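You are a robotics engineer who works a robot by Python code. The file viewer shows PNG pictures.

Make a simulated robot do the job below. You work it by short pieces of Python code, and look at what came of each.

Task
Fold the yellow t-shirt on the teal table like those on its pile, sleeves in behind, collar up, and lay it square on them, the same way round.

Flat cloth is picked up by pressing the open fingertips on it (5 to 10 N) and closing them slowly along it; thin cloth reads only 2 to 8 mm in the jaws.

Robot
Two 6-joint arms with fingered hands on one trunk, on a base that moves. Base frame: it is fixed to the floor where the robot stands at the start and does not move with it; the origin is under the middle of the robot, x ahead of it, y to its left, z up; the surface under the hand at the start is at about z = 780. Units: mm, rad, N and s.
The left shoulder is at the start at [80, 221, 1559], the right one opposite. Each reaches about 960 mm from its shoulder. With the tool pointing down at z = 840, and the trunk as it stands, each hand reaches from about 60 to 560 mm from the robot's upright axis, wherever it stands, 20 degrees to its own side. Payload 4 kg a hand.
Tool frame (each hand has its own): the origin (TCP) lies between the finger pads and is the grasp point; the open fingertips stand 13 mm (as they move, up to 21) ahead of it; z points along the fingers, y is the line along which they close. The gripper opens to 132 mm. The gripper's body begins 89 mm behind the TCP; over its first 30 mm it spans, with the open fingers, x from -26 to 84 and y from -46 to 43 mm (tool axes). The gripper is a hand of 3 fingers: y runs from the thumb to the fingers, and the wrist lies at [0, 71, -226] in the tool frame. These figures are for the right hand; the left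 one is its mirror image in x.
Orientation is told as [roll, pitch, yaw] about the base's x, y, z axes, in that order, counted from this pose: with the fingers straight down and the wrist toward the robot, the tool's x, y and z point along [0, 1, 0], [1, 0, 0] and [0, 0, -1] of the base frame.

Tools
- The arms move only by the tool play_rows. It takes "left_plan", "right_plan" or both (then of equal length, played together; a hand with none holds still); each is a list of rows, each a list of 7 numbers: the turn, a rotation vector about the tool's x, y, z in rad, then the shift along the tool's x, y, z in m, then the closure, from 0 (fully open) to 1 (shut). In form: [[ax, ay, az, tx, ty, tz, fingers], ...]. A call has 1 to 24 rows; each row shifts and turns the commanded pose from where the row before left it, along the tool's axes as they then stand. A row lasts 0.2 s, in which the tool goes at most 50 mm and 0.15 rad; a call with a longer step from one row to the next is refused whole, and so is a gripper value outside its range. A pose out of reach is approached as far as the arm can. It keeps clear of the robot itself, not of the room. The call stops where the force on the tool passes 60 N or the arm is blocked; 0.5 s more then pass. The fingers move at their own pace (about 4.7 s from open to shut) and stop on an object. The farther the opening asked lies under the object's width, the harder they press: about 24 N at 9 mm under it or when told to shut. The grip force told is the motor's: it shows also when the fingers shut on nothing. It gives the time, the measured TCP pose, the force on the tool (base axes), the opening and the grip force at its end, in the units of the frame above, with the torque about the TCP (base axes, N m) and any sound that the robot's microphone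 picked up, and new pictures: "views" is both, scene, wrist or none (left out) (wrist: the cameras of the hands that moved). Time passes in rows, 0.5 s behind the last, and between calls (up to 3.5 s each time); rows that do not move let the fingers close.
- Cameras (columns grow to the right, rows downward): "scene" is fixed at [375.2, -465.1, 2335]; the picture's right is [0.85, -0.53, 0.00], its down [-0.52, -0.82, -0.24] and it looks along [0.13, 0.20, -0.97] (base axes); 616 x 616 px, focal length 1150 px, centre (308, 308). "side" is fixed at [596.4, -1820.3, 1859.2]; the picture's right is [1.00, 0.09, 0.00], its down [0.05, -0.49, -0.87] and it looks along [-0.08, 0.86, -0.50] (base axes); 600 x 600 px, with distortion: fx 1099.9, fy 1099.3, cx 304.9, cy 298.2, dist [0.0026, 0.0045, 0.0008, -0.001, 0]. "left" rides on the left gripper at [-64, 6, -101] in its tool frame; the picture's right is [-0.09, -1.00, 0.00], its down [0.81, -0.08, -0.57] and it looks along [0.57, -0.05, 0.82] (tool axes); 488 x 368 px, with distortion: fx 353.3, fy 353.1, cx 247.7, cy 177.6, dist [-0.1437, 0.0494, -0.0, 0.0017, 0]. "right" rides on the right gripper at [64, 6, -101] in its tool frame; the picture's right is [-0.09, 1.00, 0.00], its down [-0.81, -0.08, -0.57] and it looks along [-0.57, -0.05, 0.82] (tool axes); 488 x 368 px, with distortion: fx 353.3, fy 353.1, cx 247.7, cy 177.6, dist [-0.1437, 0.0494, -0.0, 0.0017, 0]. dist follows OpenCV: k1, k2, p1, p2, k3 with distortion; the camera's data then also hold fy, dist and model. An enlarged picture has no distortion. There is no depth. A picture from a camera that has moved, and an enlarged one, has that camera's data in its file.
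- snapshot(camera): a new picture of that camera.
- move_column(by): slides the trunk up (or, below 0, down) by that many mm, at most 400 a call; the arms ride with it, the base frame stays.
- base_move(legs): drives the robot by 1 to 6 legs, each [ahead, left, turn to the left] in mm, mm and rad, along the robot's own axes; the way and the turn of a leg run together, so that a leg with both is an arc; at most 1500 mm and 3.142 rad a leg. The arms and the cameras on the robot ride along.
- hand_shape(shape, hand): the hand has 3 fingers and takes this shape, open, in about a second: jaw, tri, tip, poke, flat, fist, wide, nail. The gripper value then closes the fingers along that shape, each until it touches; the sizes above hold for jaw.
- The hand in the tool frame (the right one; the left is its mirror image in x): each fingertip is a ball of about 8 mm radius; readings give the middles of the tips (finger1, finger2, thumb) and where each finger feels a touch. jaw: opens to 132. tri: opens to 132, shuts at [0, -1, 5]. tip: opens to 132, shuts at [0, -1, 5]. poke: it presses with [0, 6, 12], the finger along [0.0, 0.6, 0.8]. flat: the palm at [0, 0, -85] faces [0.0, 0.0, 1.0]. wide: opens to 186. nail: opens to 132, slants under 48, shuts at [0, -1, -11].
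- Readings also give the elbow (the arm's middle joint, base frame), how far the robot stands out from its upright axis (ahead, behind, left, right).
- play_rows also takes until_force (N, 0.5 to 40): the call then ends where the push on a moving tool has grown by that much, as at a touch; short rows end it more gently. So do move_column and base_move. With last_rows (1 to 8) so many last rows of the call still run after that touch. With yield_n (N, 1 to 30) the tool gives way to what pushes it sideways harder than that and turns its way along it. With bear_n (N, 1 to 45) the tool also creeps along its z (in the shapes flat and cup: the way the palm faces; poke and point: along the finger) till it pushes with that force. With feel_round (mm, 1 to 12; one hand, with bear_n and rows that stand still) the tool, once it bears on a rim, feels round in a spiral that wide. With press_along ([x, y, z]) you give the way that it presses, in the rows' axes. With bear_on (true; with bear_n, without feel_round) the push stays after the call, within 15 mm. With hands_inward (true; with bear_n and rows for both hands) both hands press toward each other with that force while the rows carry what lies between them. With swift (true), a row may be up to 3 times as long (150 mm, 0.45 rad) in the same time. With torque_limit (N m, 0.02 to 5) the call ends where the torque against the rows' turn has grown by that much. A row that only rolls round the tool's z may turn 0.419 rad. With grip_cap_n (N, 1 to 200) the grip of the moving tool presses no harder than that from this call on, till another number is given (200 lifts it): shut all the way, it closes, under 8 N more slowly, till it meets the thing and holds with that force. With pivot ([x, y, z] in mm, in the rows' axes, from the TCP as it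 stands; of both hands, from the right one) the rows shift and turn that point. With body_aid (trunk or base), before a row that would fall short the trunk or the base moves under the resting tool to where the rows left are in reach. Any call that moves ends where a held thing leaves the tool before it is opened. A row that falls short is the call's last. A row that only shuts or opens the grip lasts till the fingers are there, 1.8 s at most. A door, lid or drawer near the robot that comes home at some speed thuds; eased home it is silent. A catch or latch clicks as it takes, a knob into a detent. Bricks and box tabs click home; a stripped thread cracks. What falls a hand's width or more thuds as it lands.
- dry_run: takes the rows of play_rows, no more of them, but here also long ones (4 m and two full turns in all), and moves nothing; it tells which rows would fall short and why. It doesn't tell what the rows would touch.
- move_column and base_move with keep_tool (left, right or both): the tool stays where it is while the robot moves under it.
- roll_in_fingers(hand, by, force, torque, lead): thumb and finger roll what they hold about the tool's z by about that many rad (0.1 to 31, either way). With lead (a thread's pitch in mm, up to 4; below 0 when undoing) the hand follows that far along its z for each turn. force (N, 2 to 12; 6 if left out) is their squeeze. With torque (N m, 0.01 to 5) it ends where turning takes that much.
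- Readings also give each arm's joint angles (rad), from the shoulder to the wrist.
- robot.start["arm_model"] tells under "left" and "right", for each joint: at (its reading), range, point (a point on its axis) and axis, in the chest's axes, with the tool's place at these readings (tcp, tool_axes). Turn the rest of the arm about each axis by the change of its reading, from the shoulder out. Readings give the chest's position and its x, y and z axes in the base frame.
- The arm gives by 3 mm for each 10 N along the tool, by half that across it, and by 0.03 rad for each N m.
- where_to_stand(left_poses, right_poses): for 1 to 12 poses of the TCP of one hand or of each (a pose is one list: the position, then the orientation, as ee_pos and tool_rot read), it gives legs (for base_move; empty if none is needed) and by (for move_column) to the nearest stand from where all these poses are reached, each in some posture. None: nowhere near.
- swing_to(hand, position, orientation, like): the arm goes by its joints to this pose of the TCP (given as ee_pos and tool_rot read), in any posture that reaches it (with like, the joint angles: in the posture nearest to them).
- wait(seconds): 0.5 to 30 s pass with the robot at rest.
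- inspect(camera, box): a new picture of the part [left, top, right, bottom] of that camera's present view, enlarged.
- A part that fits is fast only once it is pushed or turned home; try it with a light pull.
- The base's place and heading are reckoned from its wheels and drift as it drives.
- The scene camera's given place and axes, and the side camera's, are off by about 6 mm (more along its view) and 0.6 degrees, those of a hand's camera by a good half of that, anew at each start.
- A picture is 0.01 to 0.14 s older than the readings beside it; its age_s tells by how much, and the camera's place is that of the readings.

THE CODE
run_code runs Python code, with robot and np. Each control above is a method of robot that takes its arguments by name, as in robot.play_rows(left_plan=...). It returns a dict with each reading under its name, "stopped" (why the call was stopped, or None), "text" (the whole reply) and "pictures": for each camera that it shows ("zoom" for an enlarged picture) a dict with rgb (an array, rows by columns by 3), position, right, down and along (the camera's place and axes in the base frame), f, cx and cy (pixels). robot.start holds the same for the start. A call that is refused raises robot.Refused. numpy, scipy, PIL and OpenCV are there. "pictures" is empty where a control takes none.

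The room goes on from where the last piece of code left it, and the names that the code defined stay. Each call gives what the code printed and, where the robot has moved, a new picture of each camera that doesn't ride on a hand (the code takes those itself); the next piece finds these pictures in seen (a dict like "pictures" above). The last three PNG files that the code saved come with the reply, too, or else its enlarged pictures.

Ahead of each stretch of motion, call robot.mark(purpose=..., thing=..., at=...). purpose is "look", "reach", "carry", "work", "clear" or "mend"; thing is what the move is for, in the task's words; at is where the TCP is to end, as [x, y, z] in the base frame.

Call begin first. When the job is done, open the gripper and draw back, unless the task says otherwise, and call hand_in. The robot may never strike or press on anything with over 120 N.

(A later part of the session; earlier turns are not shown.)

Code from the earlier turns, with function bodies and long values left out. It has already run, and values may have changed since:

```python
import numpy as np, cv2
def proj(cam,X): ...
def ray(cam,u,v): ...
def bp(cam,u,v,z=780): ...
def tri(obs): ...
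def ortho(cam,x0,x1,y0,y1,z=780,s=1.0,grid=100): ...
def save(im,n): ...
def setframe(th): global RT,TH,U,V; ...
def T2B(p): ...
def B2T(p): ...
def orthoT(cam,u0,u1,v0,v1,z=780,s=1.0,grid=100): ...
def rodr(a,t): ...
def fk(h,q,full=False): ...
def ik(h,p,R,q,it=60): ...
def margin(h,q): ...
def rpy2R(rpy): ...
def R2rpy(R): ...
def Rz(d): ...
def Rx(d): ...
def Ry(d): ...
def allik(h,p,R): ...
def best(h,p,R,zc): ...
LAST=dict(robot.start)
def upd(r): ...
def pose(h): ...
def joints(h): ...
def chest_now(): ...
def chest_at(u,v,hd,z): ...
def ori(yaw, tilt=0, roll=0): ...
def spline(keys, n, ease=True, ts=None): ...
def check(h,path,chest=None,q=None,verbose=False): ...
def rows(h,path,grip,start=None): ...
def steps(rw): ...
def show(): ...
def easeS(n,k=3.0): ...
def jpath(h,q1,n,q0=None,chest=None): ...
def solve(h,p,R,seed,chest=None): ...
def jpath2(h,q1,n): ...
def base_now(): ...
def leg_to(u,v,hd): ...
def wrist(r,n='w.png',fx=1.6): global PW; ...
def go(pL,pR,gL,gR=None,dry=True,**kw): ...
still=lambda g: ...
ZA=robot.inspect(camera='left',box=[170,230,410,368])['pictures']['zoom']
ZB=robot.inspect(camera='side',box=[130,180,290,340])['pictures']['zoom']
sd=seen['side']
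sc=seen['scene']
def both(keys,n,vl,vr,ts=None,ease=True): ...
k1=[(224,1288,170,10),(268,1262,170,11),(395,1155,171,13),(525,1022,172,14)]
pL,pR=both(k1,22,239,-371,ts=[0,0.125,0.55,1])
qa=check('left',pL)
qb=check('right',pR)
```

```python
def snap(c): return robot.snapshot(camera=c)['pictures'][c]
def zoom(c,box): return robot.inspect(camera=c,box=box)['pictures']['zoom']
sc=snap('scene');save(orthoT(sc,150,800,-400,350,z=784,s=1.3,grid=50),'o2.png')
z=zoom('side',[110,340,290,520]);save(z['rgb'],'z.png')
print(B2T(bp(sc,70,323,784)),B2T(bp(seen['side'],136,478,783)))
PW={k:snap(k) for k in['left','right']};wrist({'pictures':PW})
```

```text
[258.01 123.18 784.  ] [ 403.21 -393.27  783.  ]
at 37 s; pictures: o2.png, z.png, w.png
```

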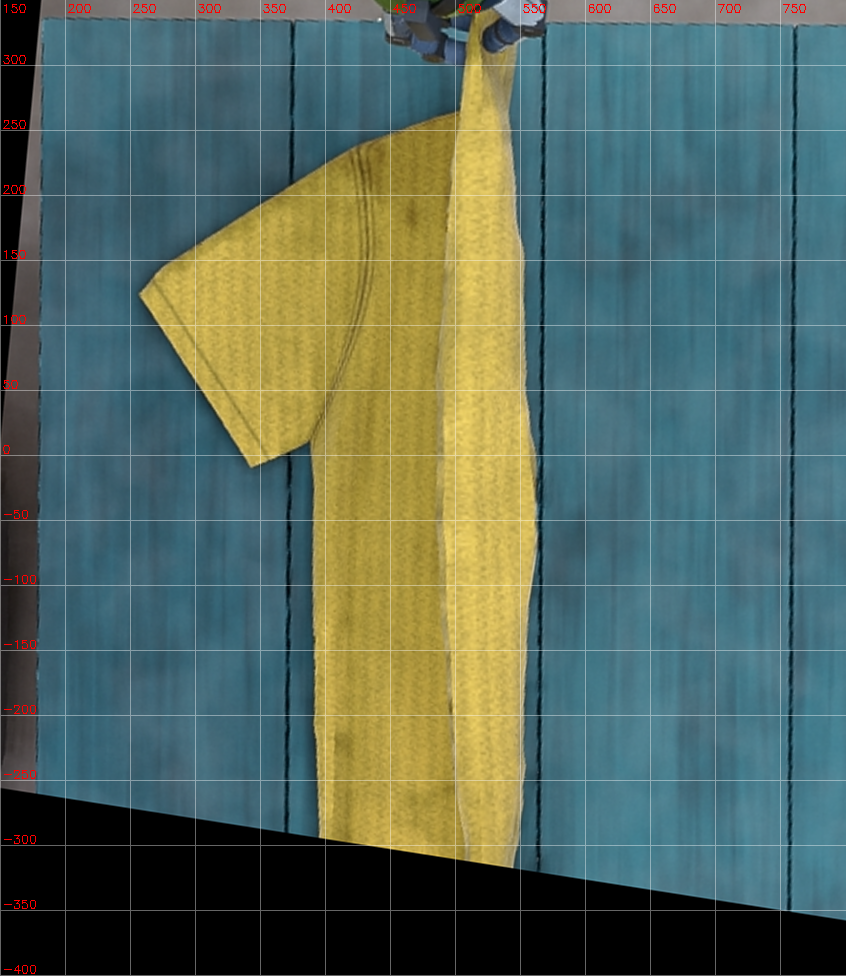

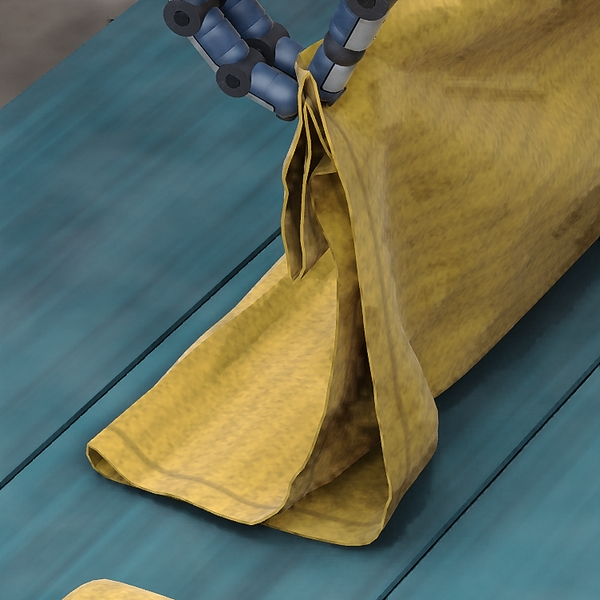

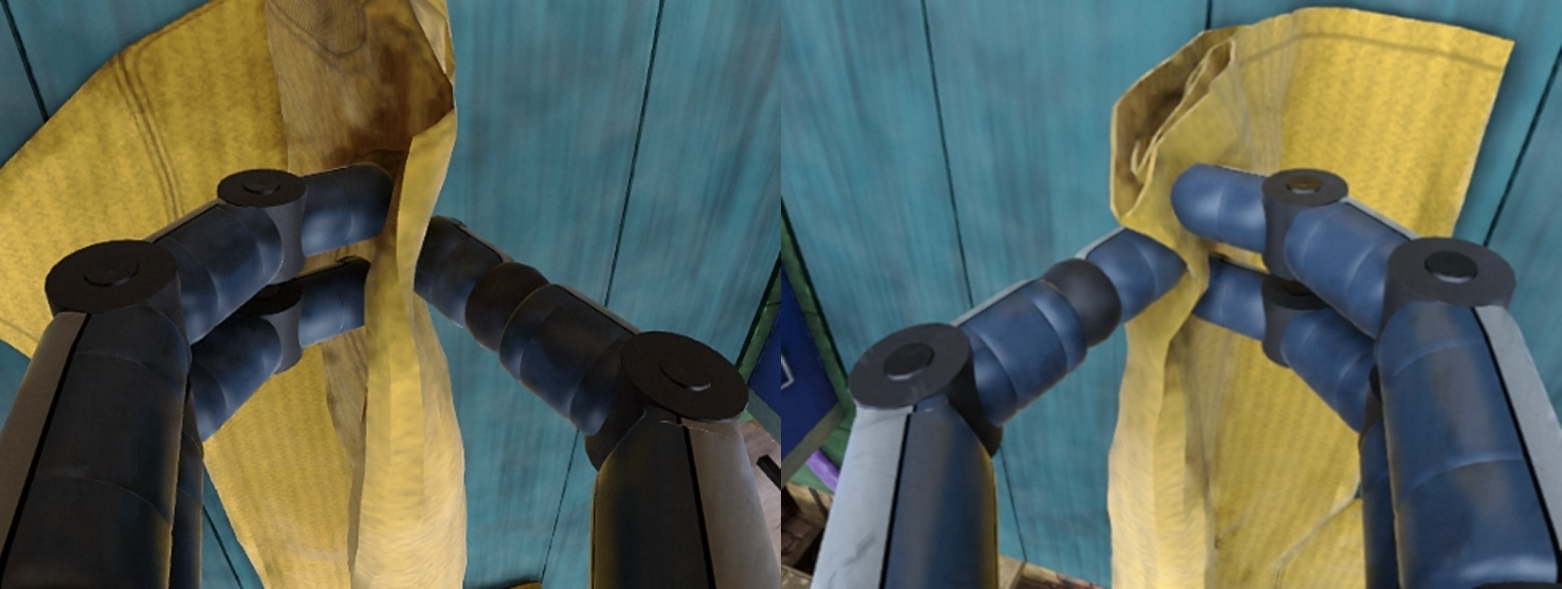

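```python
lg=leg_to(40,-72,0);print(lg)
r=upd(robot.base_move(legs=[lg],keep_tool='both'));show();print(r['text'][:300])
if not r['stopped']:
    r=upd(robot.move_column(by=-185,keep_tool='both'));show()
```

```text
[295.9938345889256, -3.3096756370153626, 0.011338284285321187]
left uvz [ 523.   240.6 1022.9] y [-0.96  0.14 -0.24] z [ 0.24  0.   -0.97] F [-0.5 -0.4 -0.7] gap 10.6 gf 23.9 q [ 0.32 -0.22  1.95  0.46 -0.89  2.53]
right uvz [ 524.6 -367.6 1023.6] y [-0.96 -0.15 -0.24] z [ 0.24  0.   -0.97] F [-0.4  0.4 -0.4] gap 8.1 gf 24.1 q [ 0.32 -0.23  1.96  0.46 -0.88  2.53]
t 44.2 base [ 33.3 -64.8] -0.08 chest z 1583.3 stopped None
t: 44.2
left_ee_pos: [575.5, 14.1, 1022.9]
left_tool_rot: [-0.035, 0.243, 2.592]
left_contact_force: [-0.6, -0.2, -0.7]
left_wrist_torque: [-0.06, -0.03, 0.02]
left_finger_gap: 10.6
left_finger_force: 23.9
left_shape: jaw
left_fingertips: [[-11.8, 7.6, 2.3], [12.1, 9.1, 2.9], [-0.1, -9.2, 2.4]]
left
left uvz [ 523.   240.7 1023.6] y [-0.96  0.14 -0.24] z [ 0.24  0.   -0.97] F [ 0.4 -0.7 -0.6] gap 10.6 gf 24.0 q [ 0.32 -0.05  2.36  0.35 -1.42  2.78]
right uvz [ 524.5 -367.6 1024. ] y [-0.96 -0.15 -0.24] z [ 0.24  0.   -0.97] F [-0.4  0.6 -0.2] gap 8.1 gf 23.7 q [ 0.32 -0.05  2.36  0.35 -1.42  2.78]
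t 47.7 base [ 33.3 -64.8] -0.08 chest z 1400.8 stopped None
at 48 s; pictures: scene, side
```

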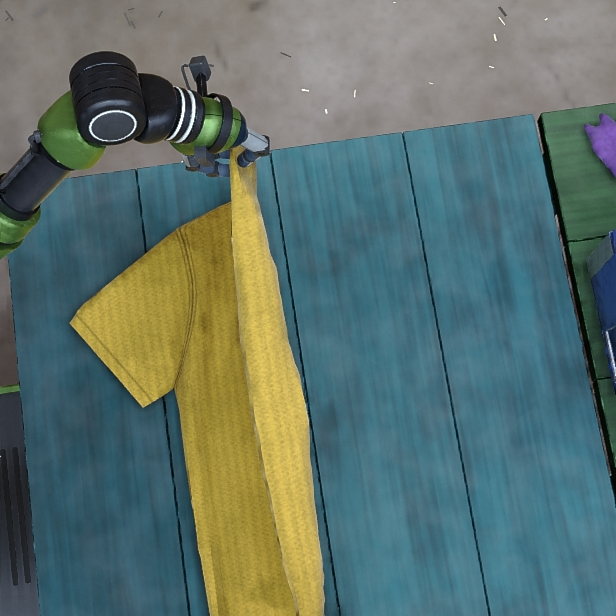

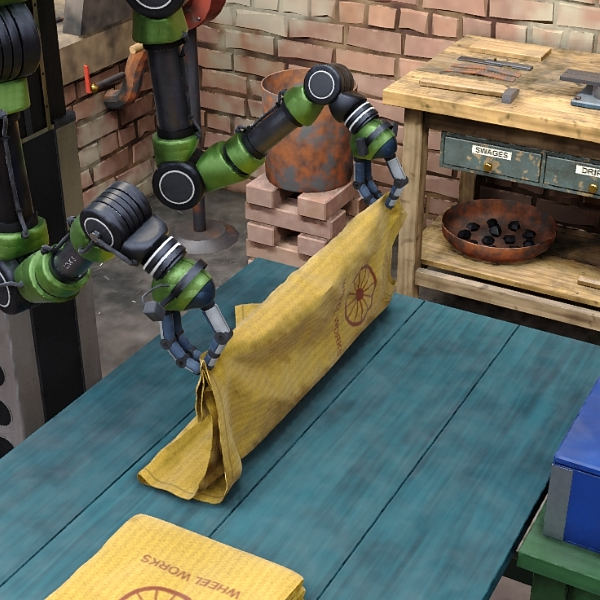

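```python
pl,pr=pose('left')[0],pose('right')[0]
k2=[(524,1023.5,172,14),(590,1000,173,10),(692,905,175,4),(770,811,176,0)]
pL,pR=both(k2,20,241,-368.5,ts=[0,0.21,0.63,1])
check('left',pL);check('right',pR)
r=go(pL,pR,1.0,views='wrist')
if r:
    wrist(r)
    sc=snap('scene');save(orthoT(sc,200,900,-400,350,z=786,s=1.3,grid=50),'o2.png')
    z=zoom('side',[140,380,380,600]);save(z['rgb'],'z.png')
```

```text
left min margin 0.15 (joint 5,row 11) maxstep 0.14 end q [ 0.15  0.67  0.74  0.21 -0.73  2.81]
right min margin 0.14 (joint 5,row 11) maxstep 0.14 end q [ 0.15  0.65  0.76  0.21 -0.74  2.82]
left uvz [769.7 240.4 810.7] y [-1.    0.07 -0.  ] z [ 0. -0. -1.] F [-0.7 -0.5  0.2] gap 10.4 gf 23.7 q [ 0.15  0.63  0.81  0.21 -0.76  2.81]
right uvz [ 769.7 -368.   811.2] y [-1.   -0.07 -0.  ] z [ 0.  0. -1.] F [-0.8  0.5  0.1] gap 8.1 gf 23.9 q [ 0.15  0.62  0.84  0.2  -0.77  2.83]
t 52.5 base [ 33.3 -64.8] -0.08 chest z 1400.8 stopped None
at 53 s; pictures: scene, side, w.png, o2.png, z.png
```

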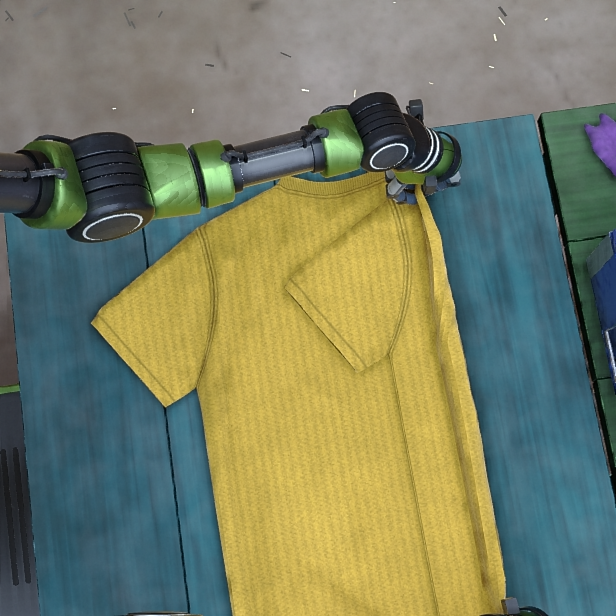

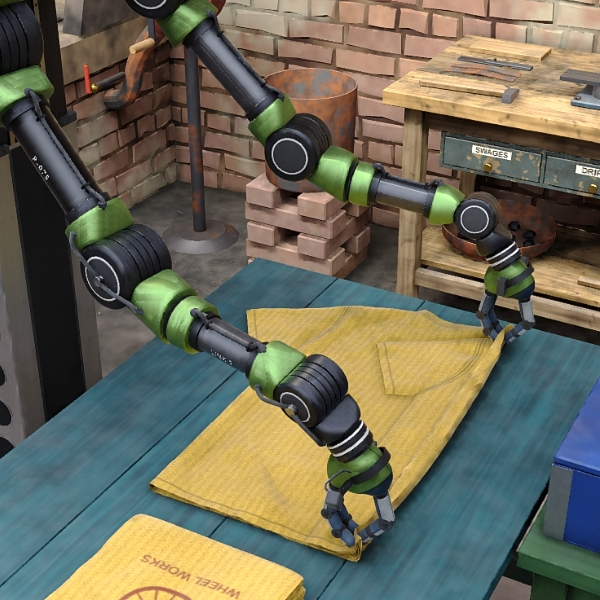

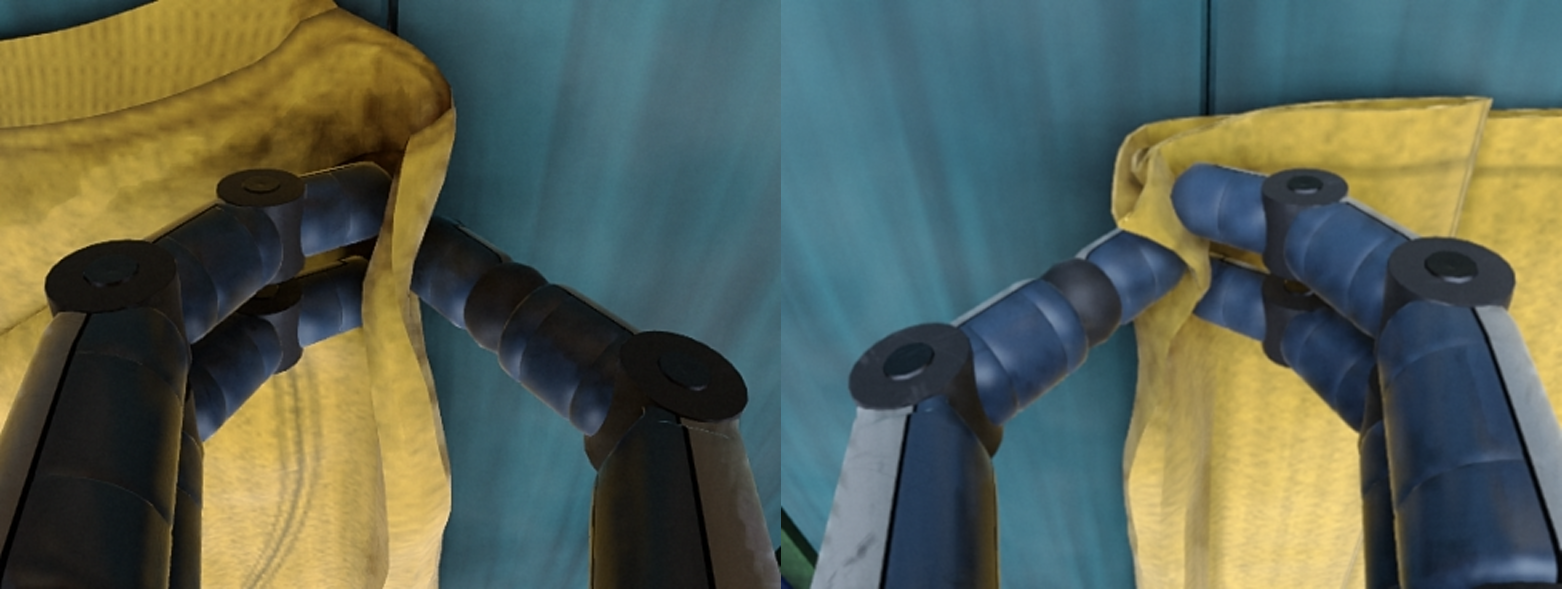

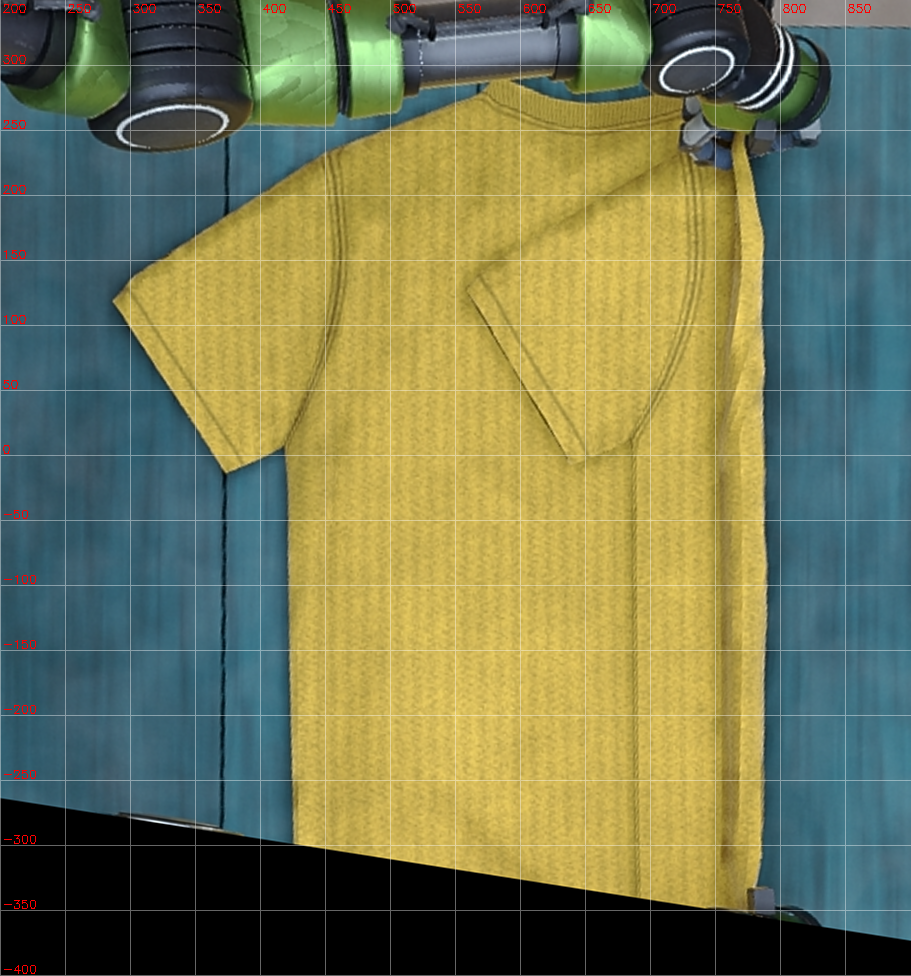

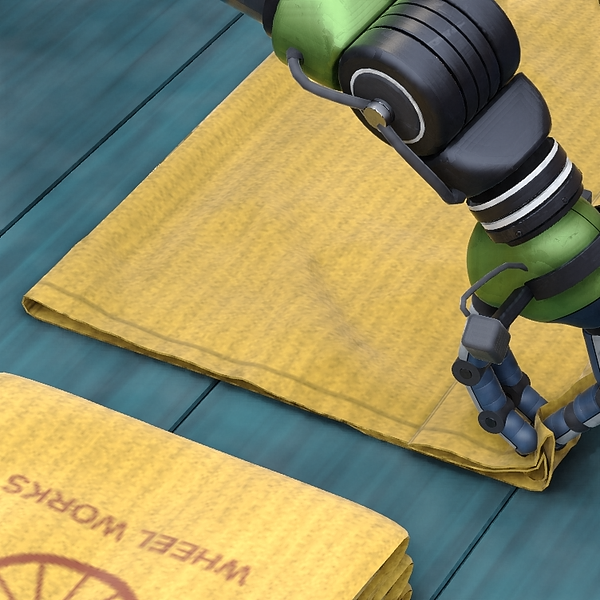

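```python
robot.mark(purpose='clear',thing='yellow t-shirt: let go of the first fold',at=T2B([786,241,812]).tolist())
pL,pR=both([(770,811,176,0),(786,811,176,0)],9,241,-368.5,ease=False)
check('left',pL);check('right',pR)
r=go(pL,pR,np.r_[np.linspace(0.93,0.68,7),0.68,0.68],views='wrist')
if r:
    wrist(r)
    sc=snap('scene');save(orthoT(sc,200,900,-400,350,z=786,s=1.3,grid=50),'o2.png')
    z=zoom('side',[280,470,420,600]);save(z['rgb'],'z.png')
```

```text
left min margin 0.19 (joint 5,row 0) maxstep 0.06 end q [ 0.15  0.74  0.6   0.23 -0.67  2.79]
right min margin 0.18 (joint 5,row 0) maxstep 0.07 end q [ 0.15  0.73  0.63  0.22 -0.68  2.8 ]
left uvz [787.1 241.4 811. ] y [-1.    0.07 -0.  ] z [ 0.  0. -1.] F [-0.6  0.6  0.4] gap 42.3 gf 0.1 q [ 0.15  0.71  0.67  0.22 -0.7   2.8 ]
right uvz [ 787.2 -368.7  810. ] y [-1.   -0.07  0.01] z [-0.01  0.   -1.  ] F [-0.4  0.2  0.1] gap 41.2 gf 0.1 q [ 0.15  0.71  0.67  0.21 -0.71  2.81]
t 55.3 base [ 33.3 -64.8] -0.08 chest z 1398.8 stopped None
at 55 s; pictures: scene, side, w.png, o2.png, z.png
```

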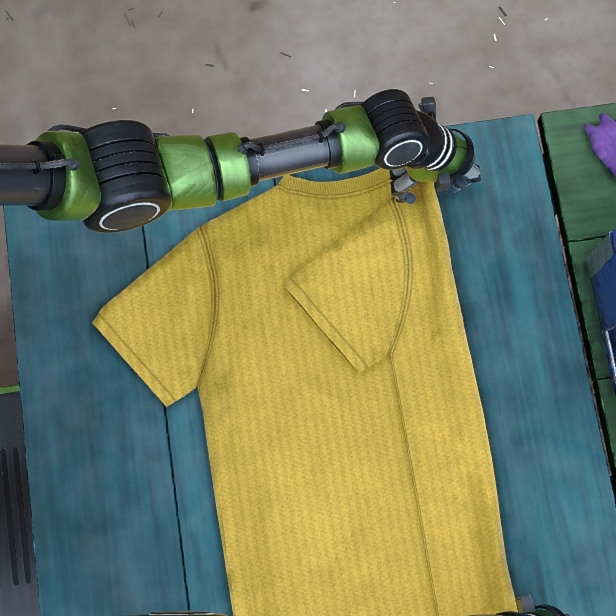

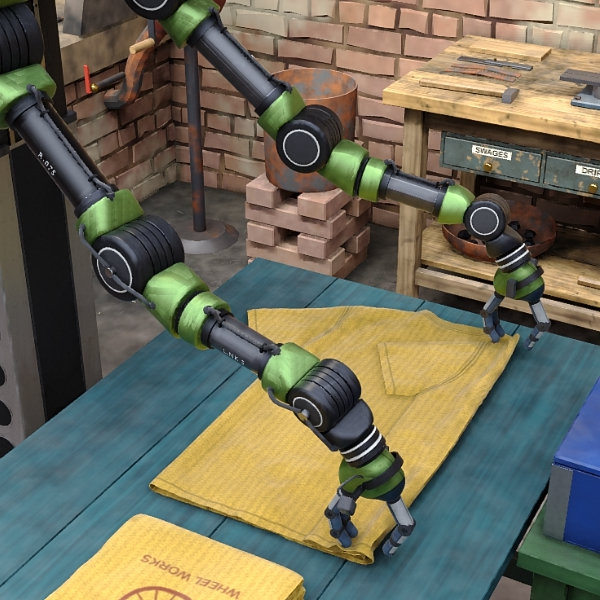

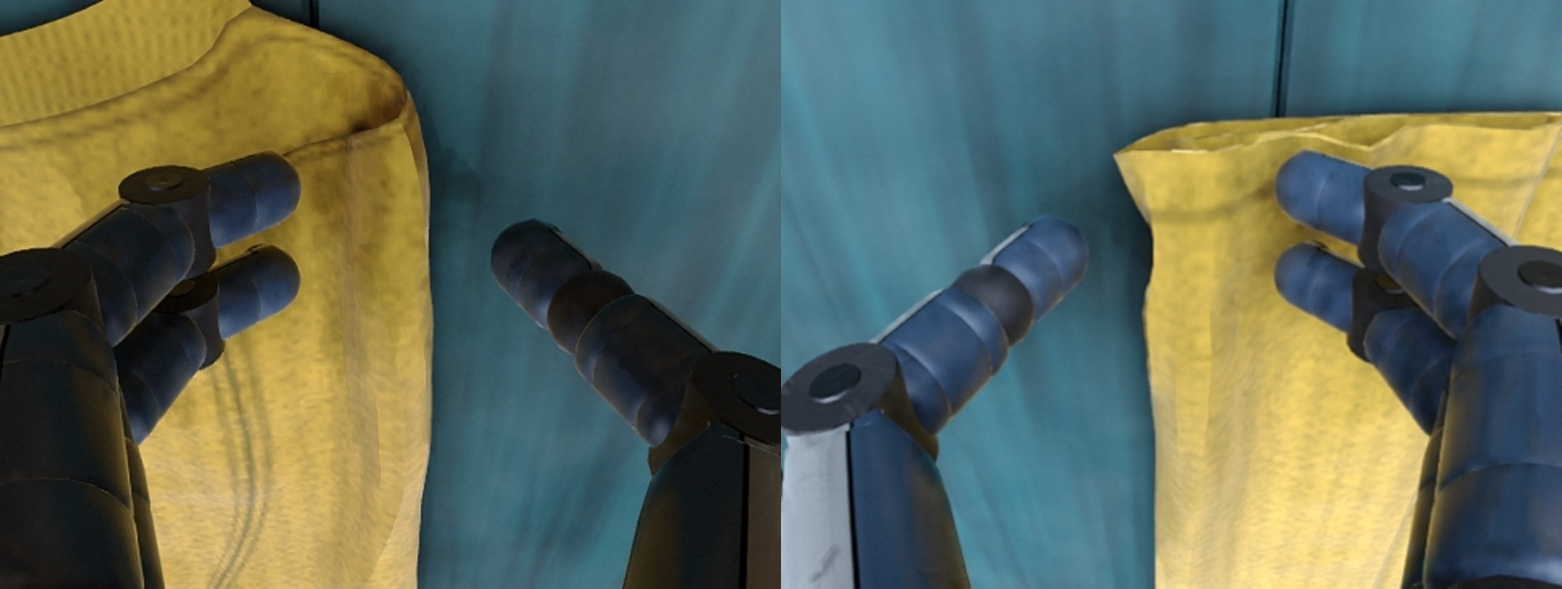

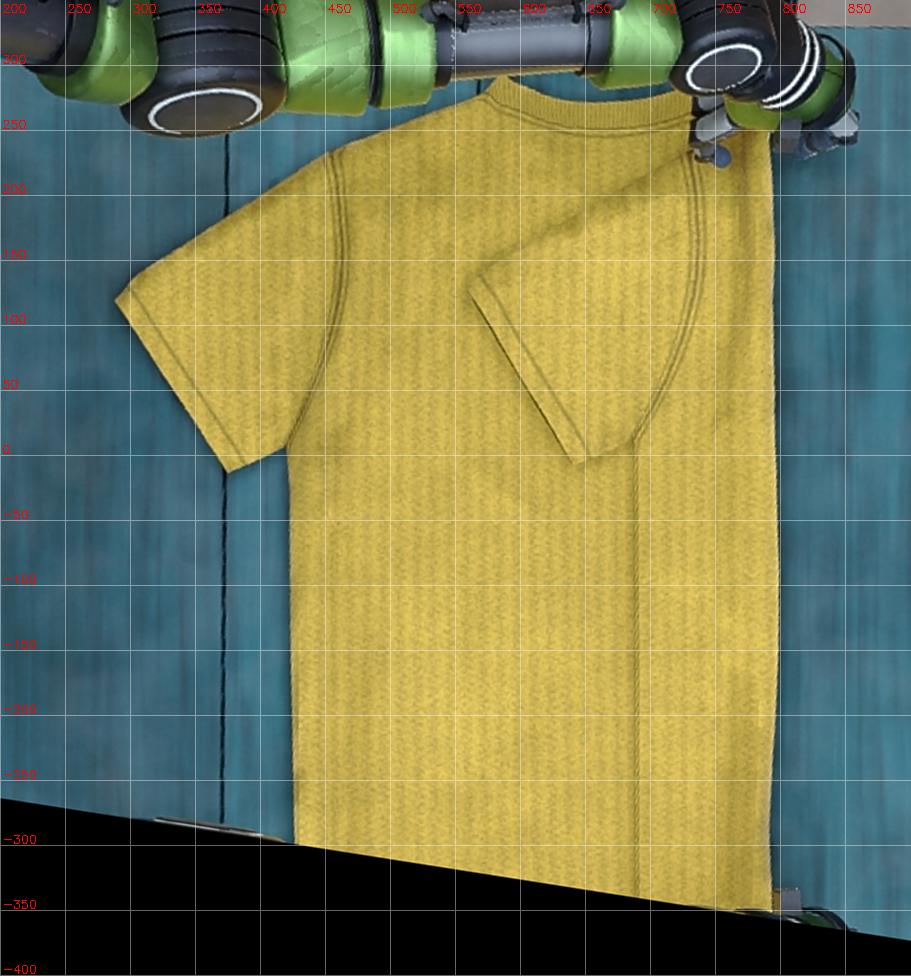

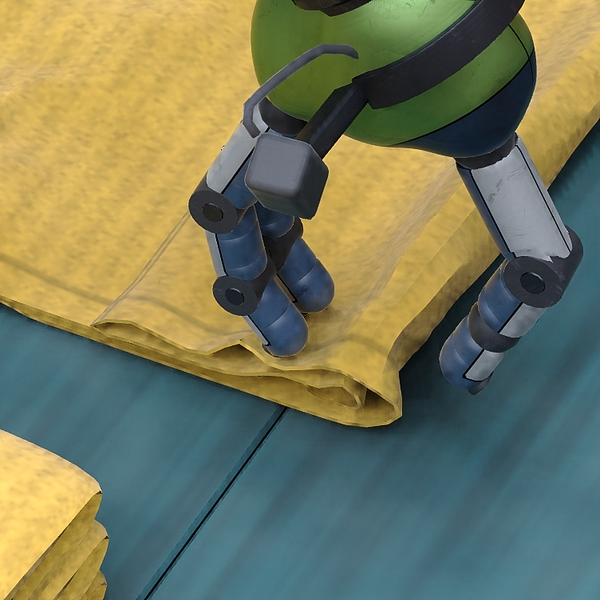

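```python
pl,pr=pose('left')[0],pose('right')[0]
for yl in [155,160,165]:
    pL=spline([[*pl,176,0,0],[765,236,858,174,0,0],[540,175,880,yl+5,0,0],[340,120,850,yl,0,0],[325,117,828,yl,0,0]],18,ts=[0,0.12,0.52,0.92,1])
    q=check('left',pL)
    arc=[(np.array([476-200*np.cos(f),117,797+150*np.sin(f)+28*f/np.pi]),ori(yl,-25*f/np.pi)) for f in np.linspace(0,np.pi,20)]
    check('left',arc,q=q)
pR=spline([[*pr,-176,0,0],[768,-369,858,-176,0,0],[610,-369,875,-176,0,0],[460,-370,850,-176,0,0],[447,-370,828,-176,0,0]],18,ts=[0,0.12,0.52,0.92,1])
q=check('right',pR)
arc=[(np.array([476-78*np.cos(f),-370,797+60*np.sin(f)+28*f/np.pi]),ori(-176,-35*f/np.pi)) for f in np.linspace(0,np.pi,20)]
check('right',arc,q=q)
print(B2T(bp(seen['side'],150,486,783)))
```

```text
left min margin 0.18 (joint 5,row 1) maxstep 0.17 end q [-0.06 -0.65  2.26  0.29 -0.97  2.68]
left min margin 0.11 (joint 2,row 5) maxstep 0.18 end q [-0.02  0.66  0.82  0.28 -1.27  2.73]
left min margin 0.17 (joint 5,row 17) maxstep 0.17 end q [-0.11 -0.66  2.27  0.2  -0.93  2.83]
left min margin 0.06 (joint 5,row 9) maxstep 0.18 end q [-0.03  0.65  0.84  0.23 -1.26  2.82]
left min margin 0.01 (joint 5,row 17) maxstep 0.17 end q [-0.15 -0.66  2.27  0.09 -0.91  2.99]
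left min margin -0.08 (joint 5,row 0) maxstep 0.18 end q [-0.04  0.64  0.85  0.17 -1.25  2.92]
right min margin 0.13 (joint 5,row 5) maxstep 0.15 end q [ 0.34 -0.29  2.04  0.28 -1.11  2.7 ]
right min margin 0.09 (joint 5,row 19) maxstep 0.13 end q [ 0.18  0.37  1.27  0.06 -1.57  2.91]
[ 433.23 -398.61  783.  ]
at 55 s; pictures: none, as the robot has not moved
```

```python
robot.mark(purpose='reach',thing='yellow t-shirt: near sleeve tip and near hem corner',at=T2B([325,117,795]).tolist())
yl=160
pL=spline([[*pl,176,0,0],[765,236,858,174,0,0],[540,175,880,yl+5,0,0],[340,120,850,yl,0,0],[327,117,828,yl,0,0]],18,ts=[0,0.12,0.52,0.92,1])
pR=spline([[*pr,-176,0,0],[768,-369,858,-176,0,0],[610,-369,875,-176,0,0],[462,-370,850,-176,0,0],[450,-370,828,-176,0,0]],18,ts=[0,0.12,0.52,0.92,1])
print(steps(rows('left',pL,0)))
r=go(pL,pR,0.65,views='wrist')
def tips(h,p=None,R=None):
    if p is None: p,R=pose(h)
    return np.array([p+R@np.array(t) for t in LAST[h+'_fingertips']])
def mark_o(im,pts,u0,v1,s,col=(255,0,0),r=8):
    for p in pts: cv2.circle(im,(int((p[0]-u0)*s),int((v1-p[1])*s)),int(r*s),col,1)
    return im
if r:
    wrist(r)
    a=mark_o(orthoT(PW['left'],230,460,0,200,z=784,s=3,grid=20),tips('left'),230,200,3)
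    b=mark_o(orthoT(PW['right'],350,580,-450,-250,z=784,s=3,grid=20),tips('right'),350,-250,3)
    save(np.vstack([a,b]),'o1.png')
    sc=snap('scene');save(orthoT(sc,200,900,-400,350,z=786,s=1.3,grid=50),'o2.png')
```

```text
(np.float64(0.027), np.float64(42.8))
left uvz [326.5 115.  829.8] y [-0.94  0.34  0.  ] z [-0. -0. -1.] F [-0.4 -0.2  0.5] gap 45.9 gf 0.0 q [-0.12 -0.66  2.27  0.18 -0.94  2.86]
right uvz [ 449.8 -369.9  827.5] y [-1.   -0.07 -0.  ] z [ 0.  0. -1.] F [-0.4  0.1  0.4] gap 45.1 gf 0.1 q [ 0.33 -0.28  2.04  0.28 -1.11  2.7 ]
t 60.0 base [ 33.3 -64.8] -0.08 chest z 1398.8 stopped None
at 60 s; pictures: scene, side, w.png, o1.png, o2.png
```

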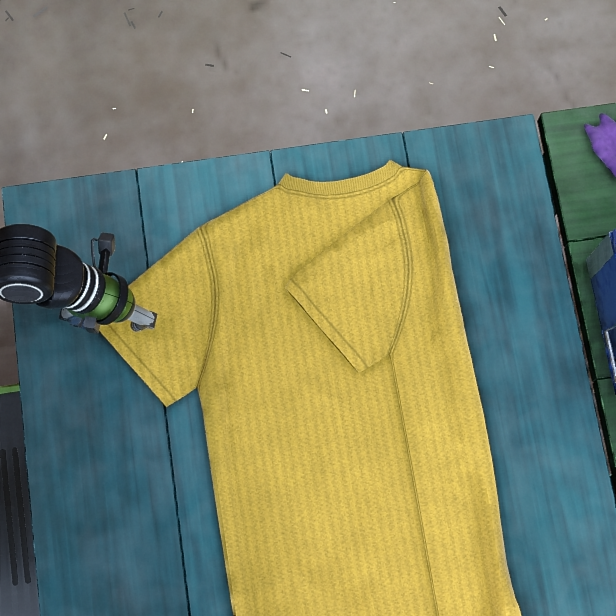

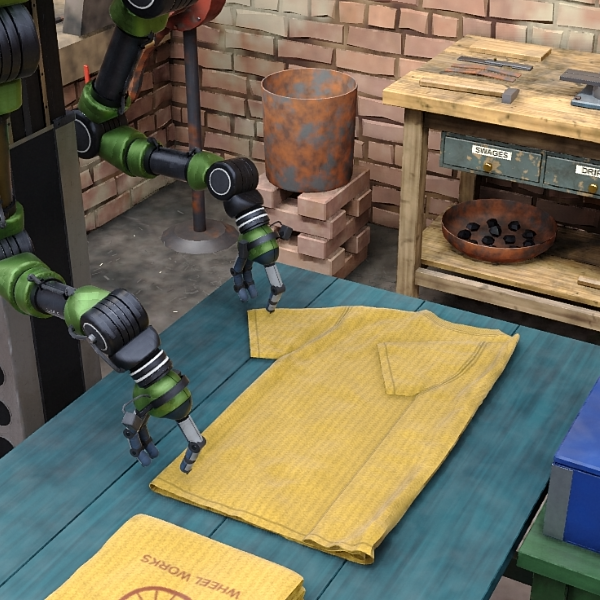

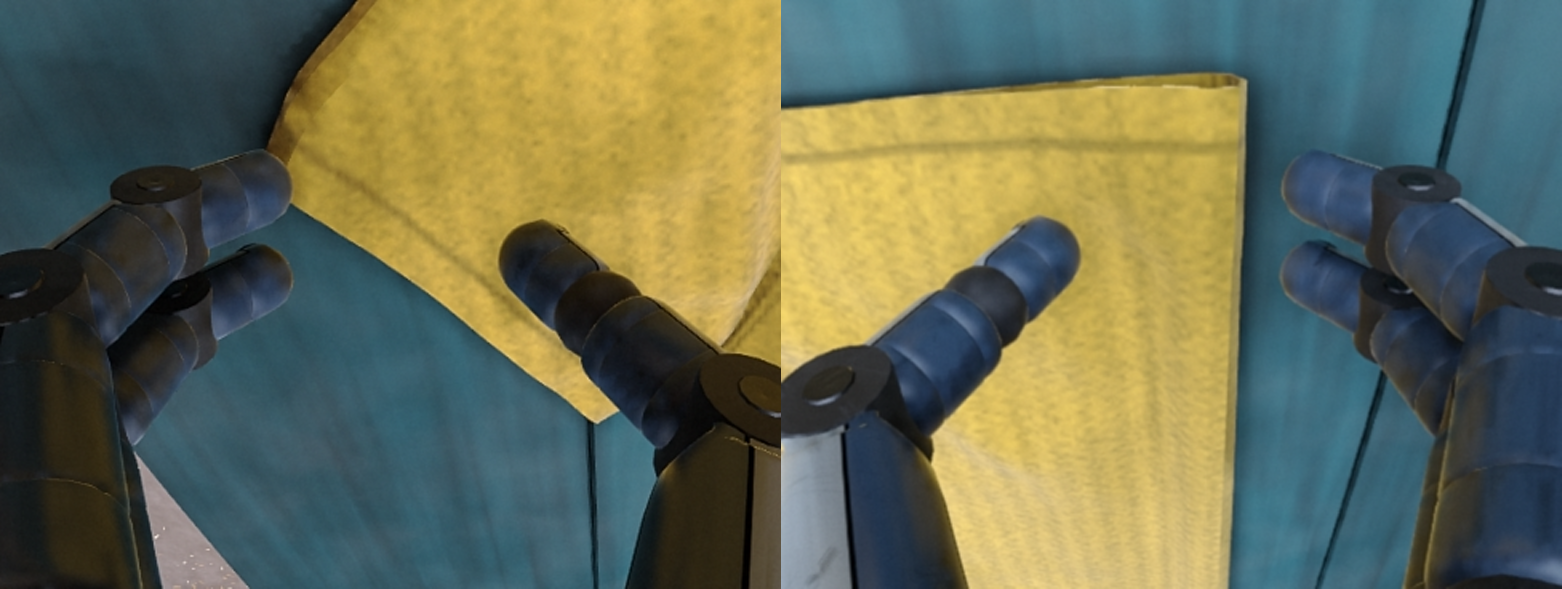

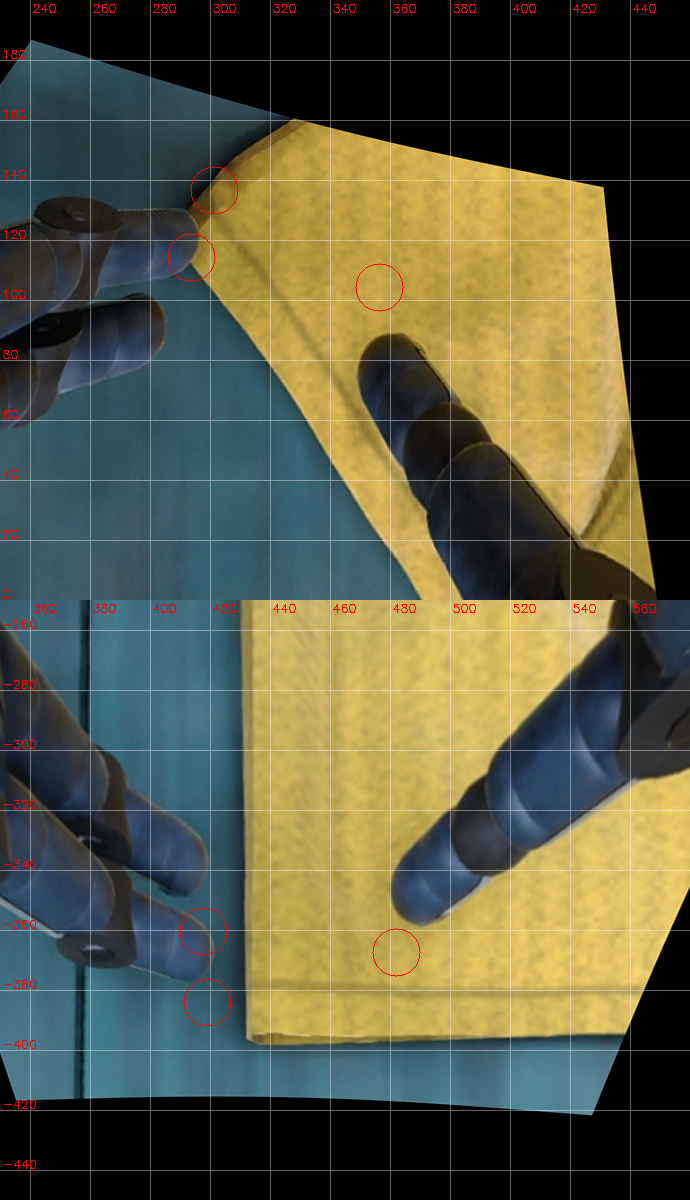

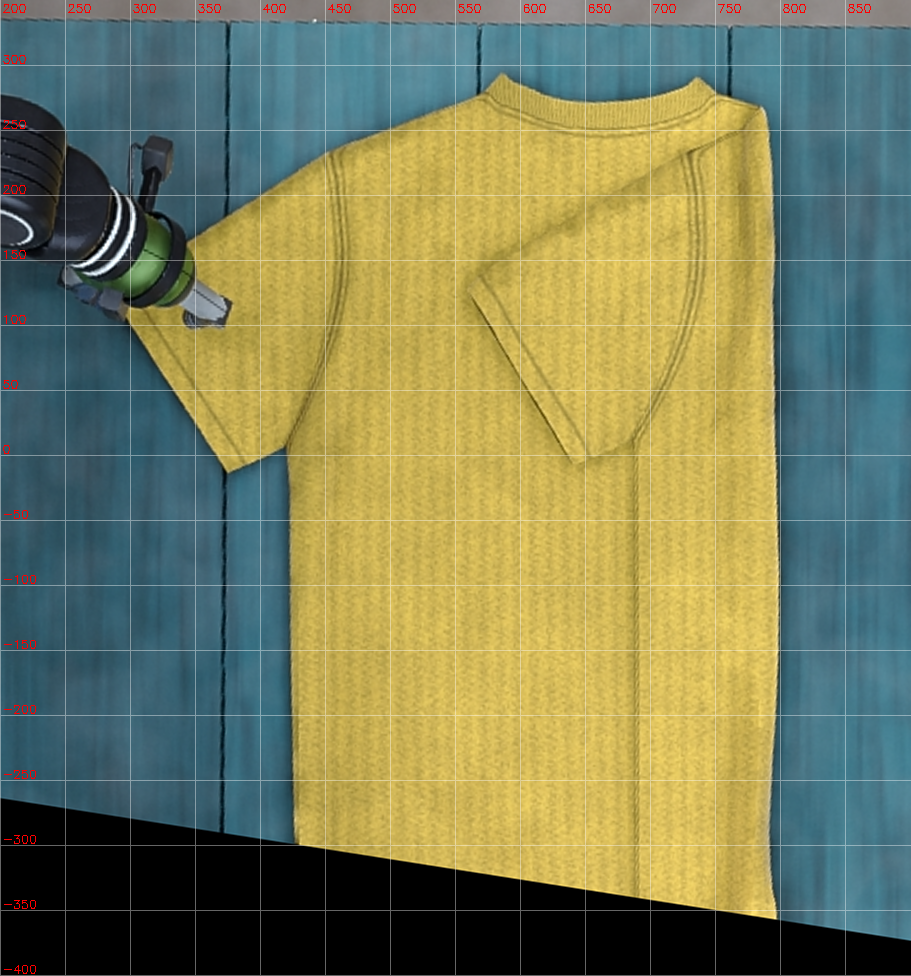

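```python
pl,pr=pose('left')[0],pose('right')[0]
pL=spline([[*pl,160,0,0],[329,117,798,160,0,0]],4)
pR=spline([[*pr,-176,0,0],[457,-369,798,-176,0,0]],4)
r=go(pL,pR,0.65)
g=np.r_[[0.65]*5,np.linspace(0.68,1,12),1]
r=upd(robot.play_rows(left_plan=still(g),right_plan=still(g),bear_n=7,views='wrist'));show();wrist(r)
sc=snap('scene');save(orthoT(sc,200,900,-400,350,z=786,s=1.3,grid=50),'o2.png')
z=zoom('side',[110,430,230,530]);save(z['rgb'],'z.png')
```

```text
left uvz [329.7 117.5 798.1] y [-0.94  0.35 -0.  ] z [ 0. -0. -1.] F [-0.  -0.2  0.3] gap 45.9 gf 0.0 q [-0.09 -0.64  2.17  0.23 -0.86  2.79]
right uvz [ 457.  -368.8  798.4] y [-1.   -0.07 -0.  ] z [ 0.  0. -1.] F [-0.2  0.   0.2] gap 45.1 gf 0.0 q [ 0.32 -0.27  1.94  0.29 -1.03  2.69]
t 61.3 base [ 33.3 -64.8] -0.08 chest z 1398.8 stopped None
left uvz [330.1 117.2 792.8] y [-0.94  0.35 -0.01] z [ 0.01 -0.   -1.  ] F [-1.7  0.4  7.9] gap 6.7 gf 23.8 q [-0.09 -0.64  2.15  0.23 -0.84  2.78]
right uvz [ 457.6 -368.8  792.1] y [-1.   -0.07 -0.  ] z [ 0.  0. -1.] F [0.8 0.6 6.4] gap 8.7 gf 23.5 q [ 0.32 -0.27  1.92  0.29 -1.    2.68]
t 69.2 base [ 33.3 -64.8] -0.08 chest z 1398.9 stopped None
at 69 s; pictures: scene, side, w.png, o2.png, z.png
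```

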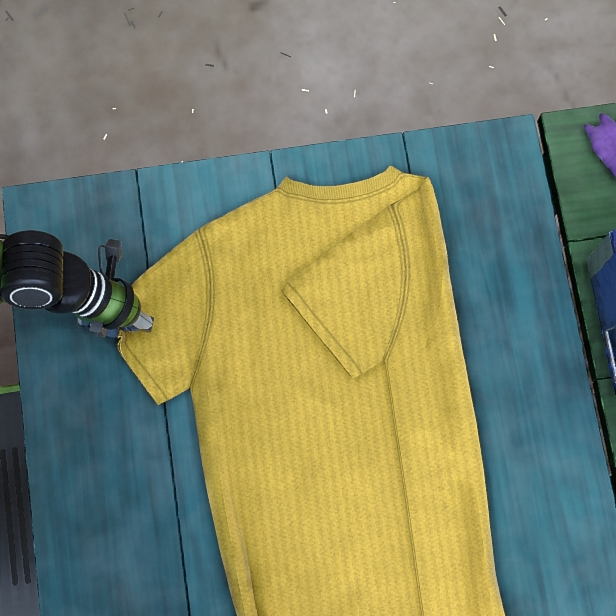

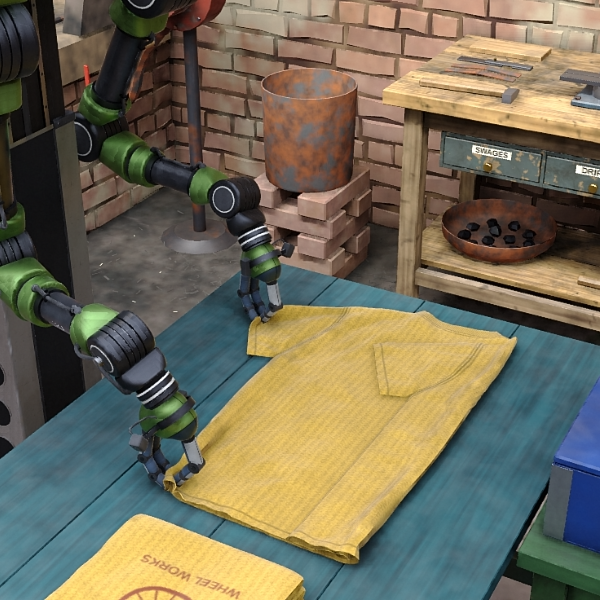

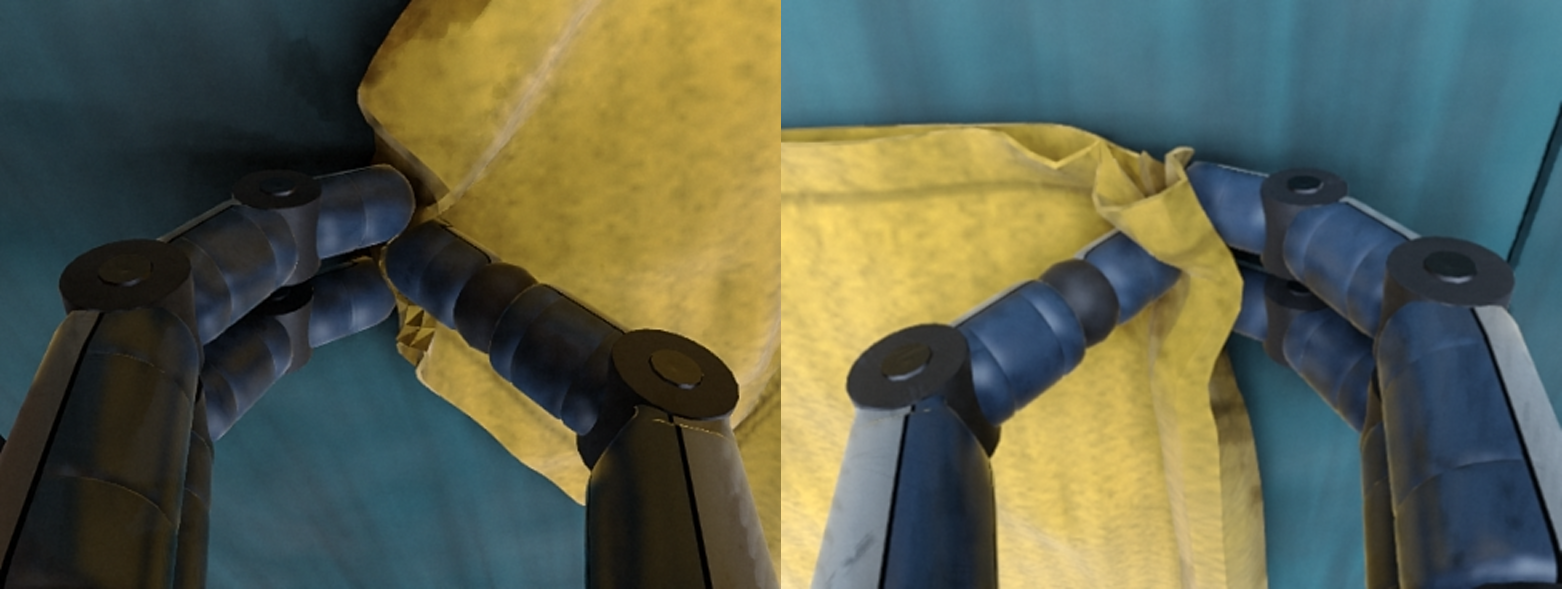

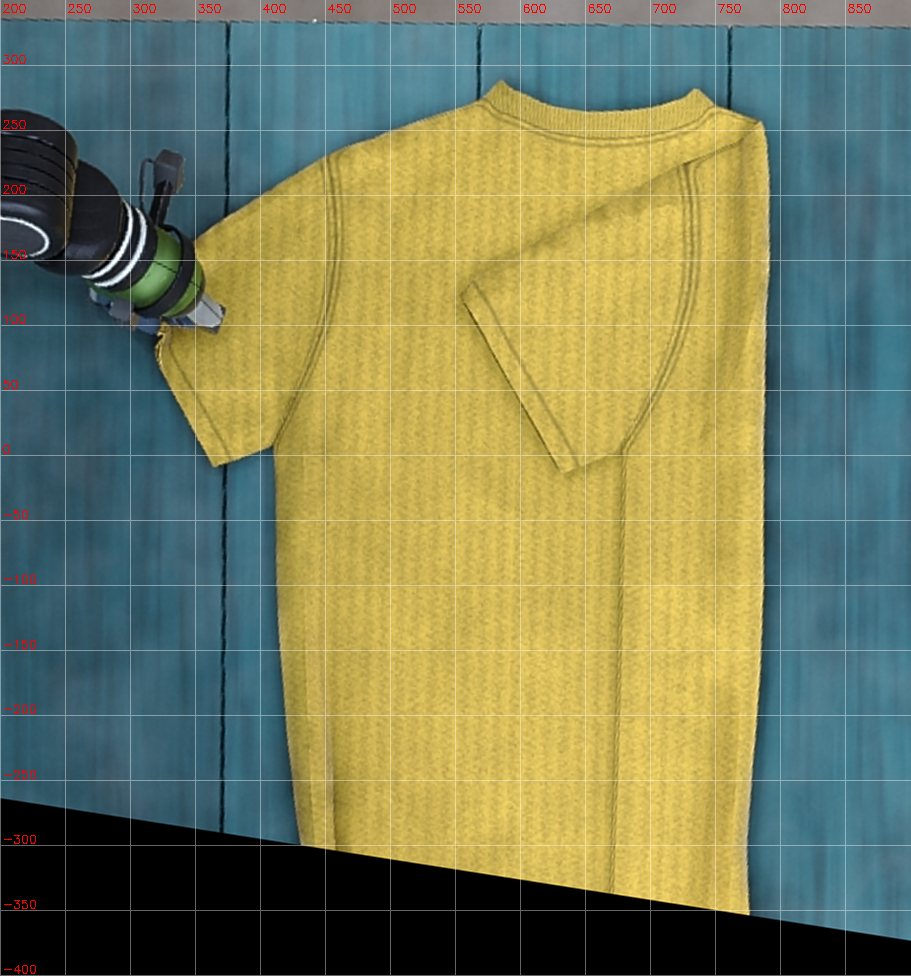

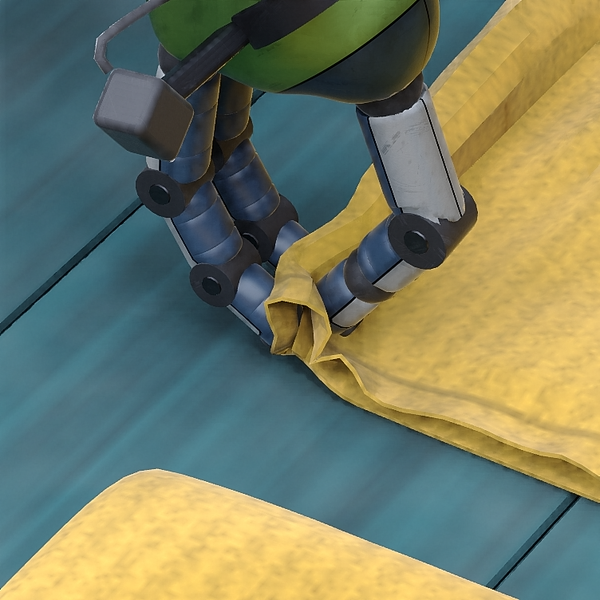

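```python
print(LAST['left_fingertips'],LAST['right_fingertips'])
robot.mark(purpose='work',thing='yellow t-shirt: draw it in line with the pile and fold the second side in',at=T2B([680,117,825]).tolist())
pl,pr=pose('left')[0],pose('right')[0]
pL=spline([[*pl,160,0,0],[325,117.5,808,160,0,0],[305,118,815,160,0,0]],6)
pR=spline([[*pr,-176,0,0],[455,-369,806,-176,0,0],[447,-369,812,-176,0,0]],6)
check('left',pL)
r=go(pL,pR,1.0,views='wrist');wrist(r)
sc=snap('scene');save(orthoT(sc,200,900,-400,350,z=786,s=1.3,grid=50),'o2.png')
z=zoom('side',[215,275,315,375]);save(z['rgb'],'z.png')
```

```text
[[-11.9, 5.5, 2.9], [12.4, 5.9, 3.2], [-0.1, -7.1, 0.3]] [[12.2, 7.3, 2.8], [-11.9, 6.9, 3.2], [-0.4, -7.2, 0.6]]
left min margin 0.18 (joint 5,row 5) maxstep 0.03 end q [-0.11 -0.7   2.24  0.2  -0.87  2.82]
left uvz [305.  117.7 812.5] y [-0.94  0.35  0.  ] z [-0. -0. -1.] F [ 0.7  0.2 -0.3] gap 6.7 gf 24.2 q [-0.1  -0.72  2.24  0.22 -0.86  2.8 ]
right uvz [ 446.8 -369.4  809.5] y [-1.   -0.07 -0.  ] z [ 0.  0. -1.] F [ 0.2  0.4 -0.6] gap 8.1 gf 24.3 q [ 0.33 -0.3   1.99  0.29 -1.06  2.68]
t 71.0 base [ 33.3 -64.8] -0.08 chest z 1398.8 stopped None
at 71 s; pictures: scene, side, w.png, o2.png, z.png
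```

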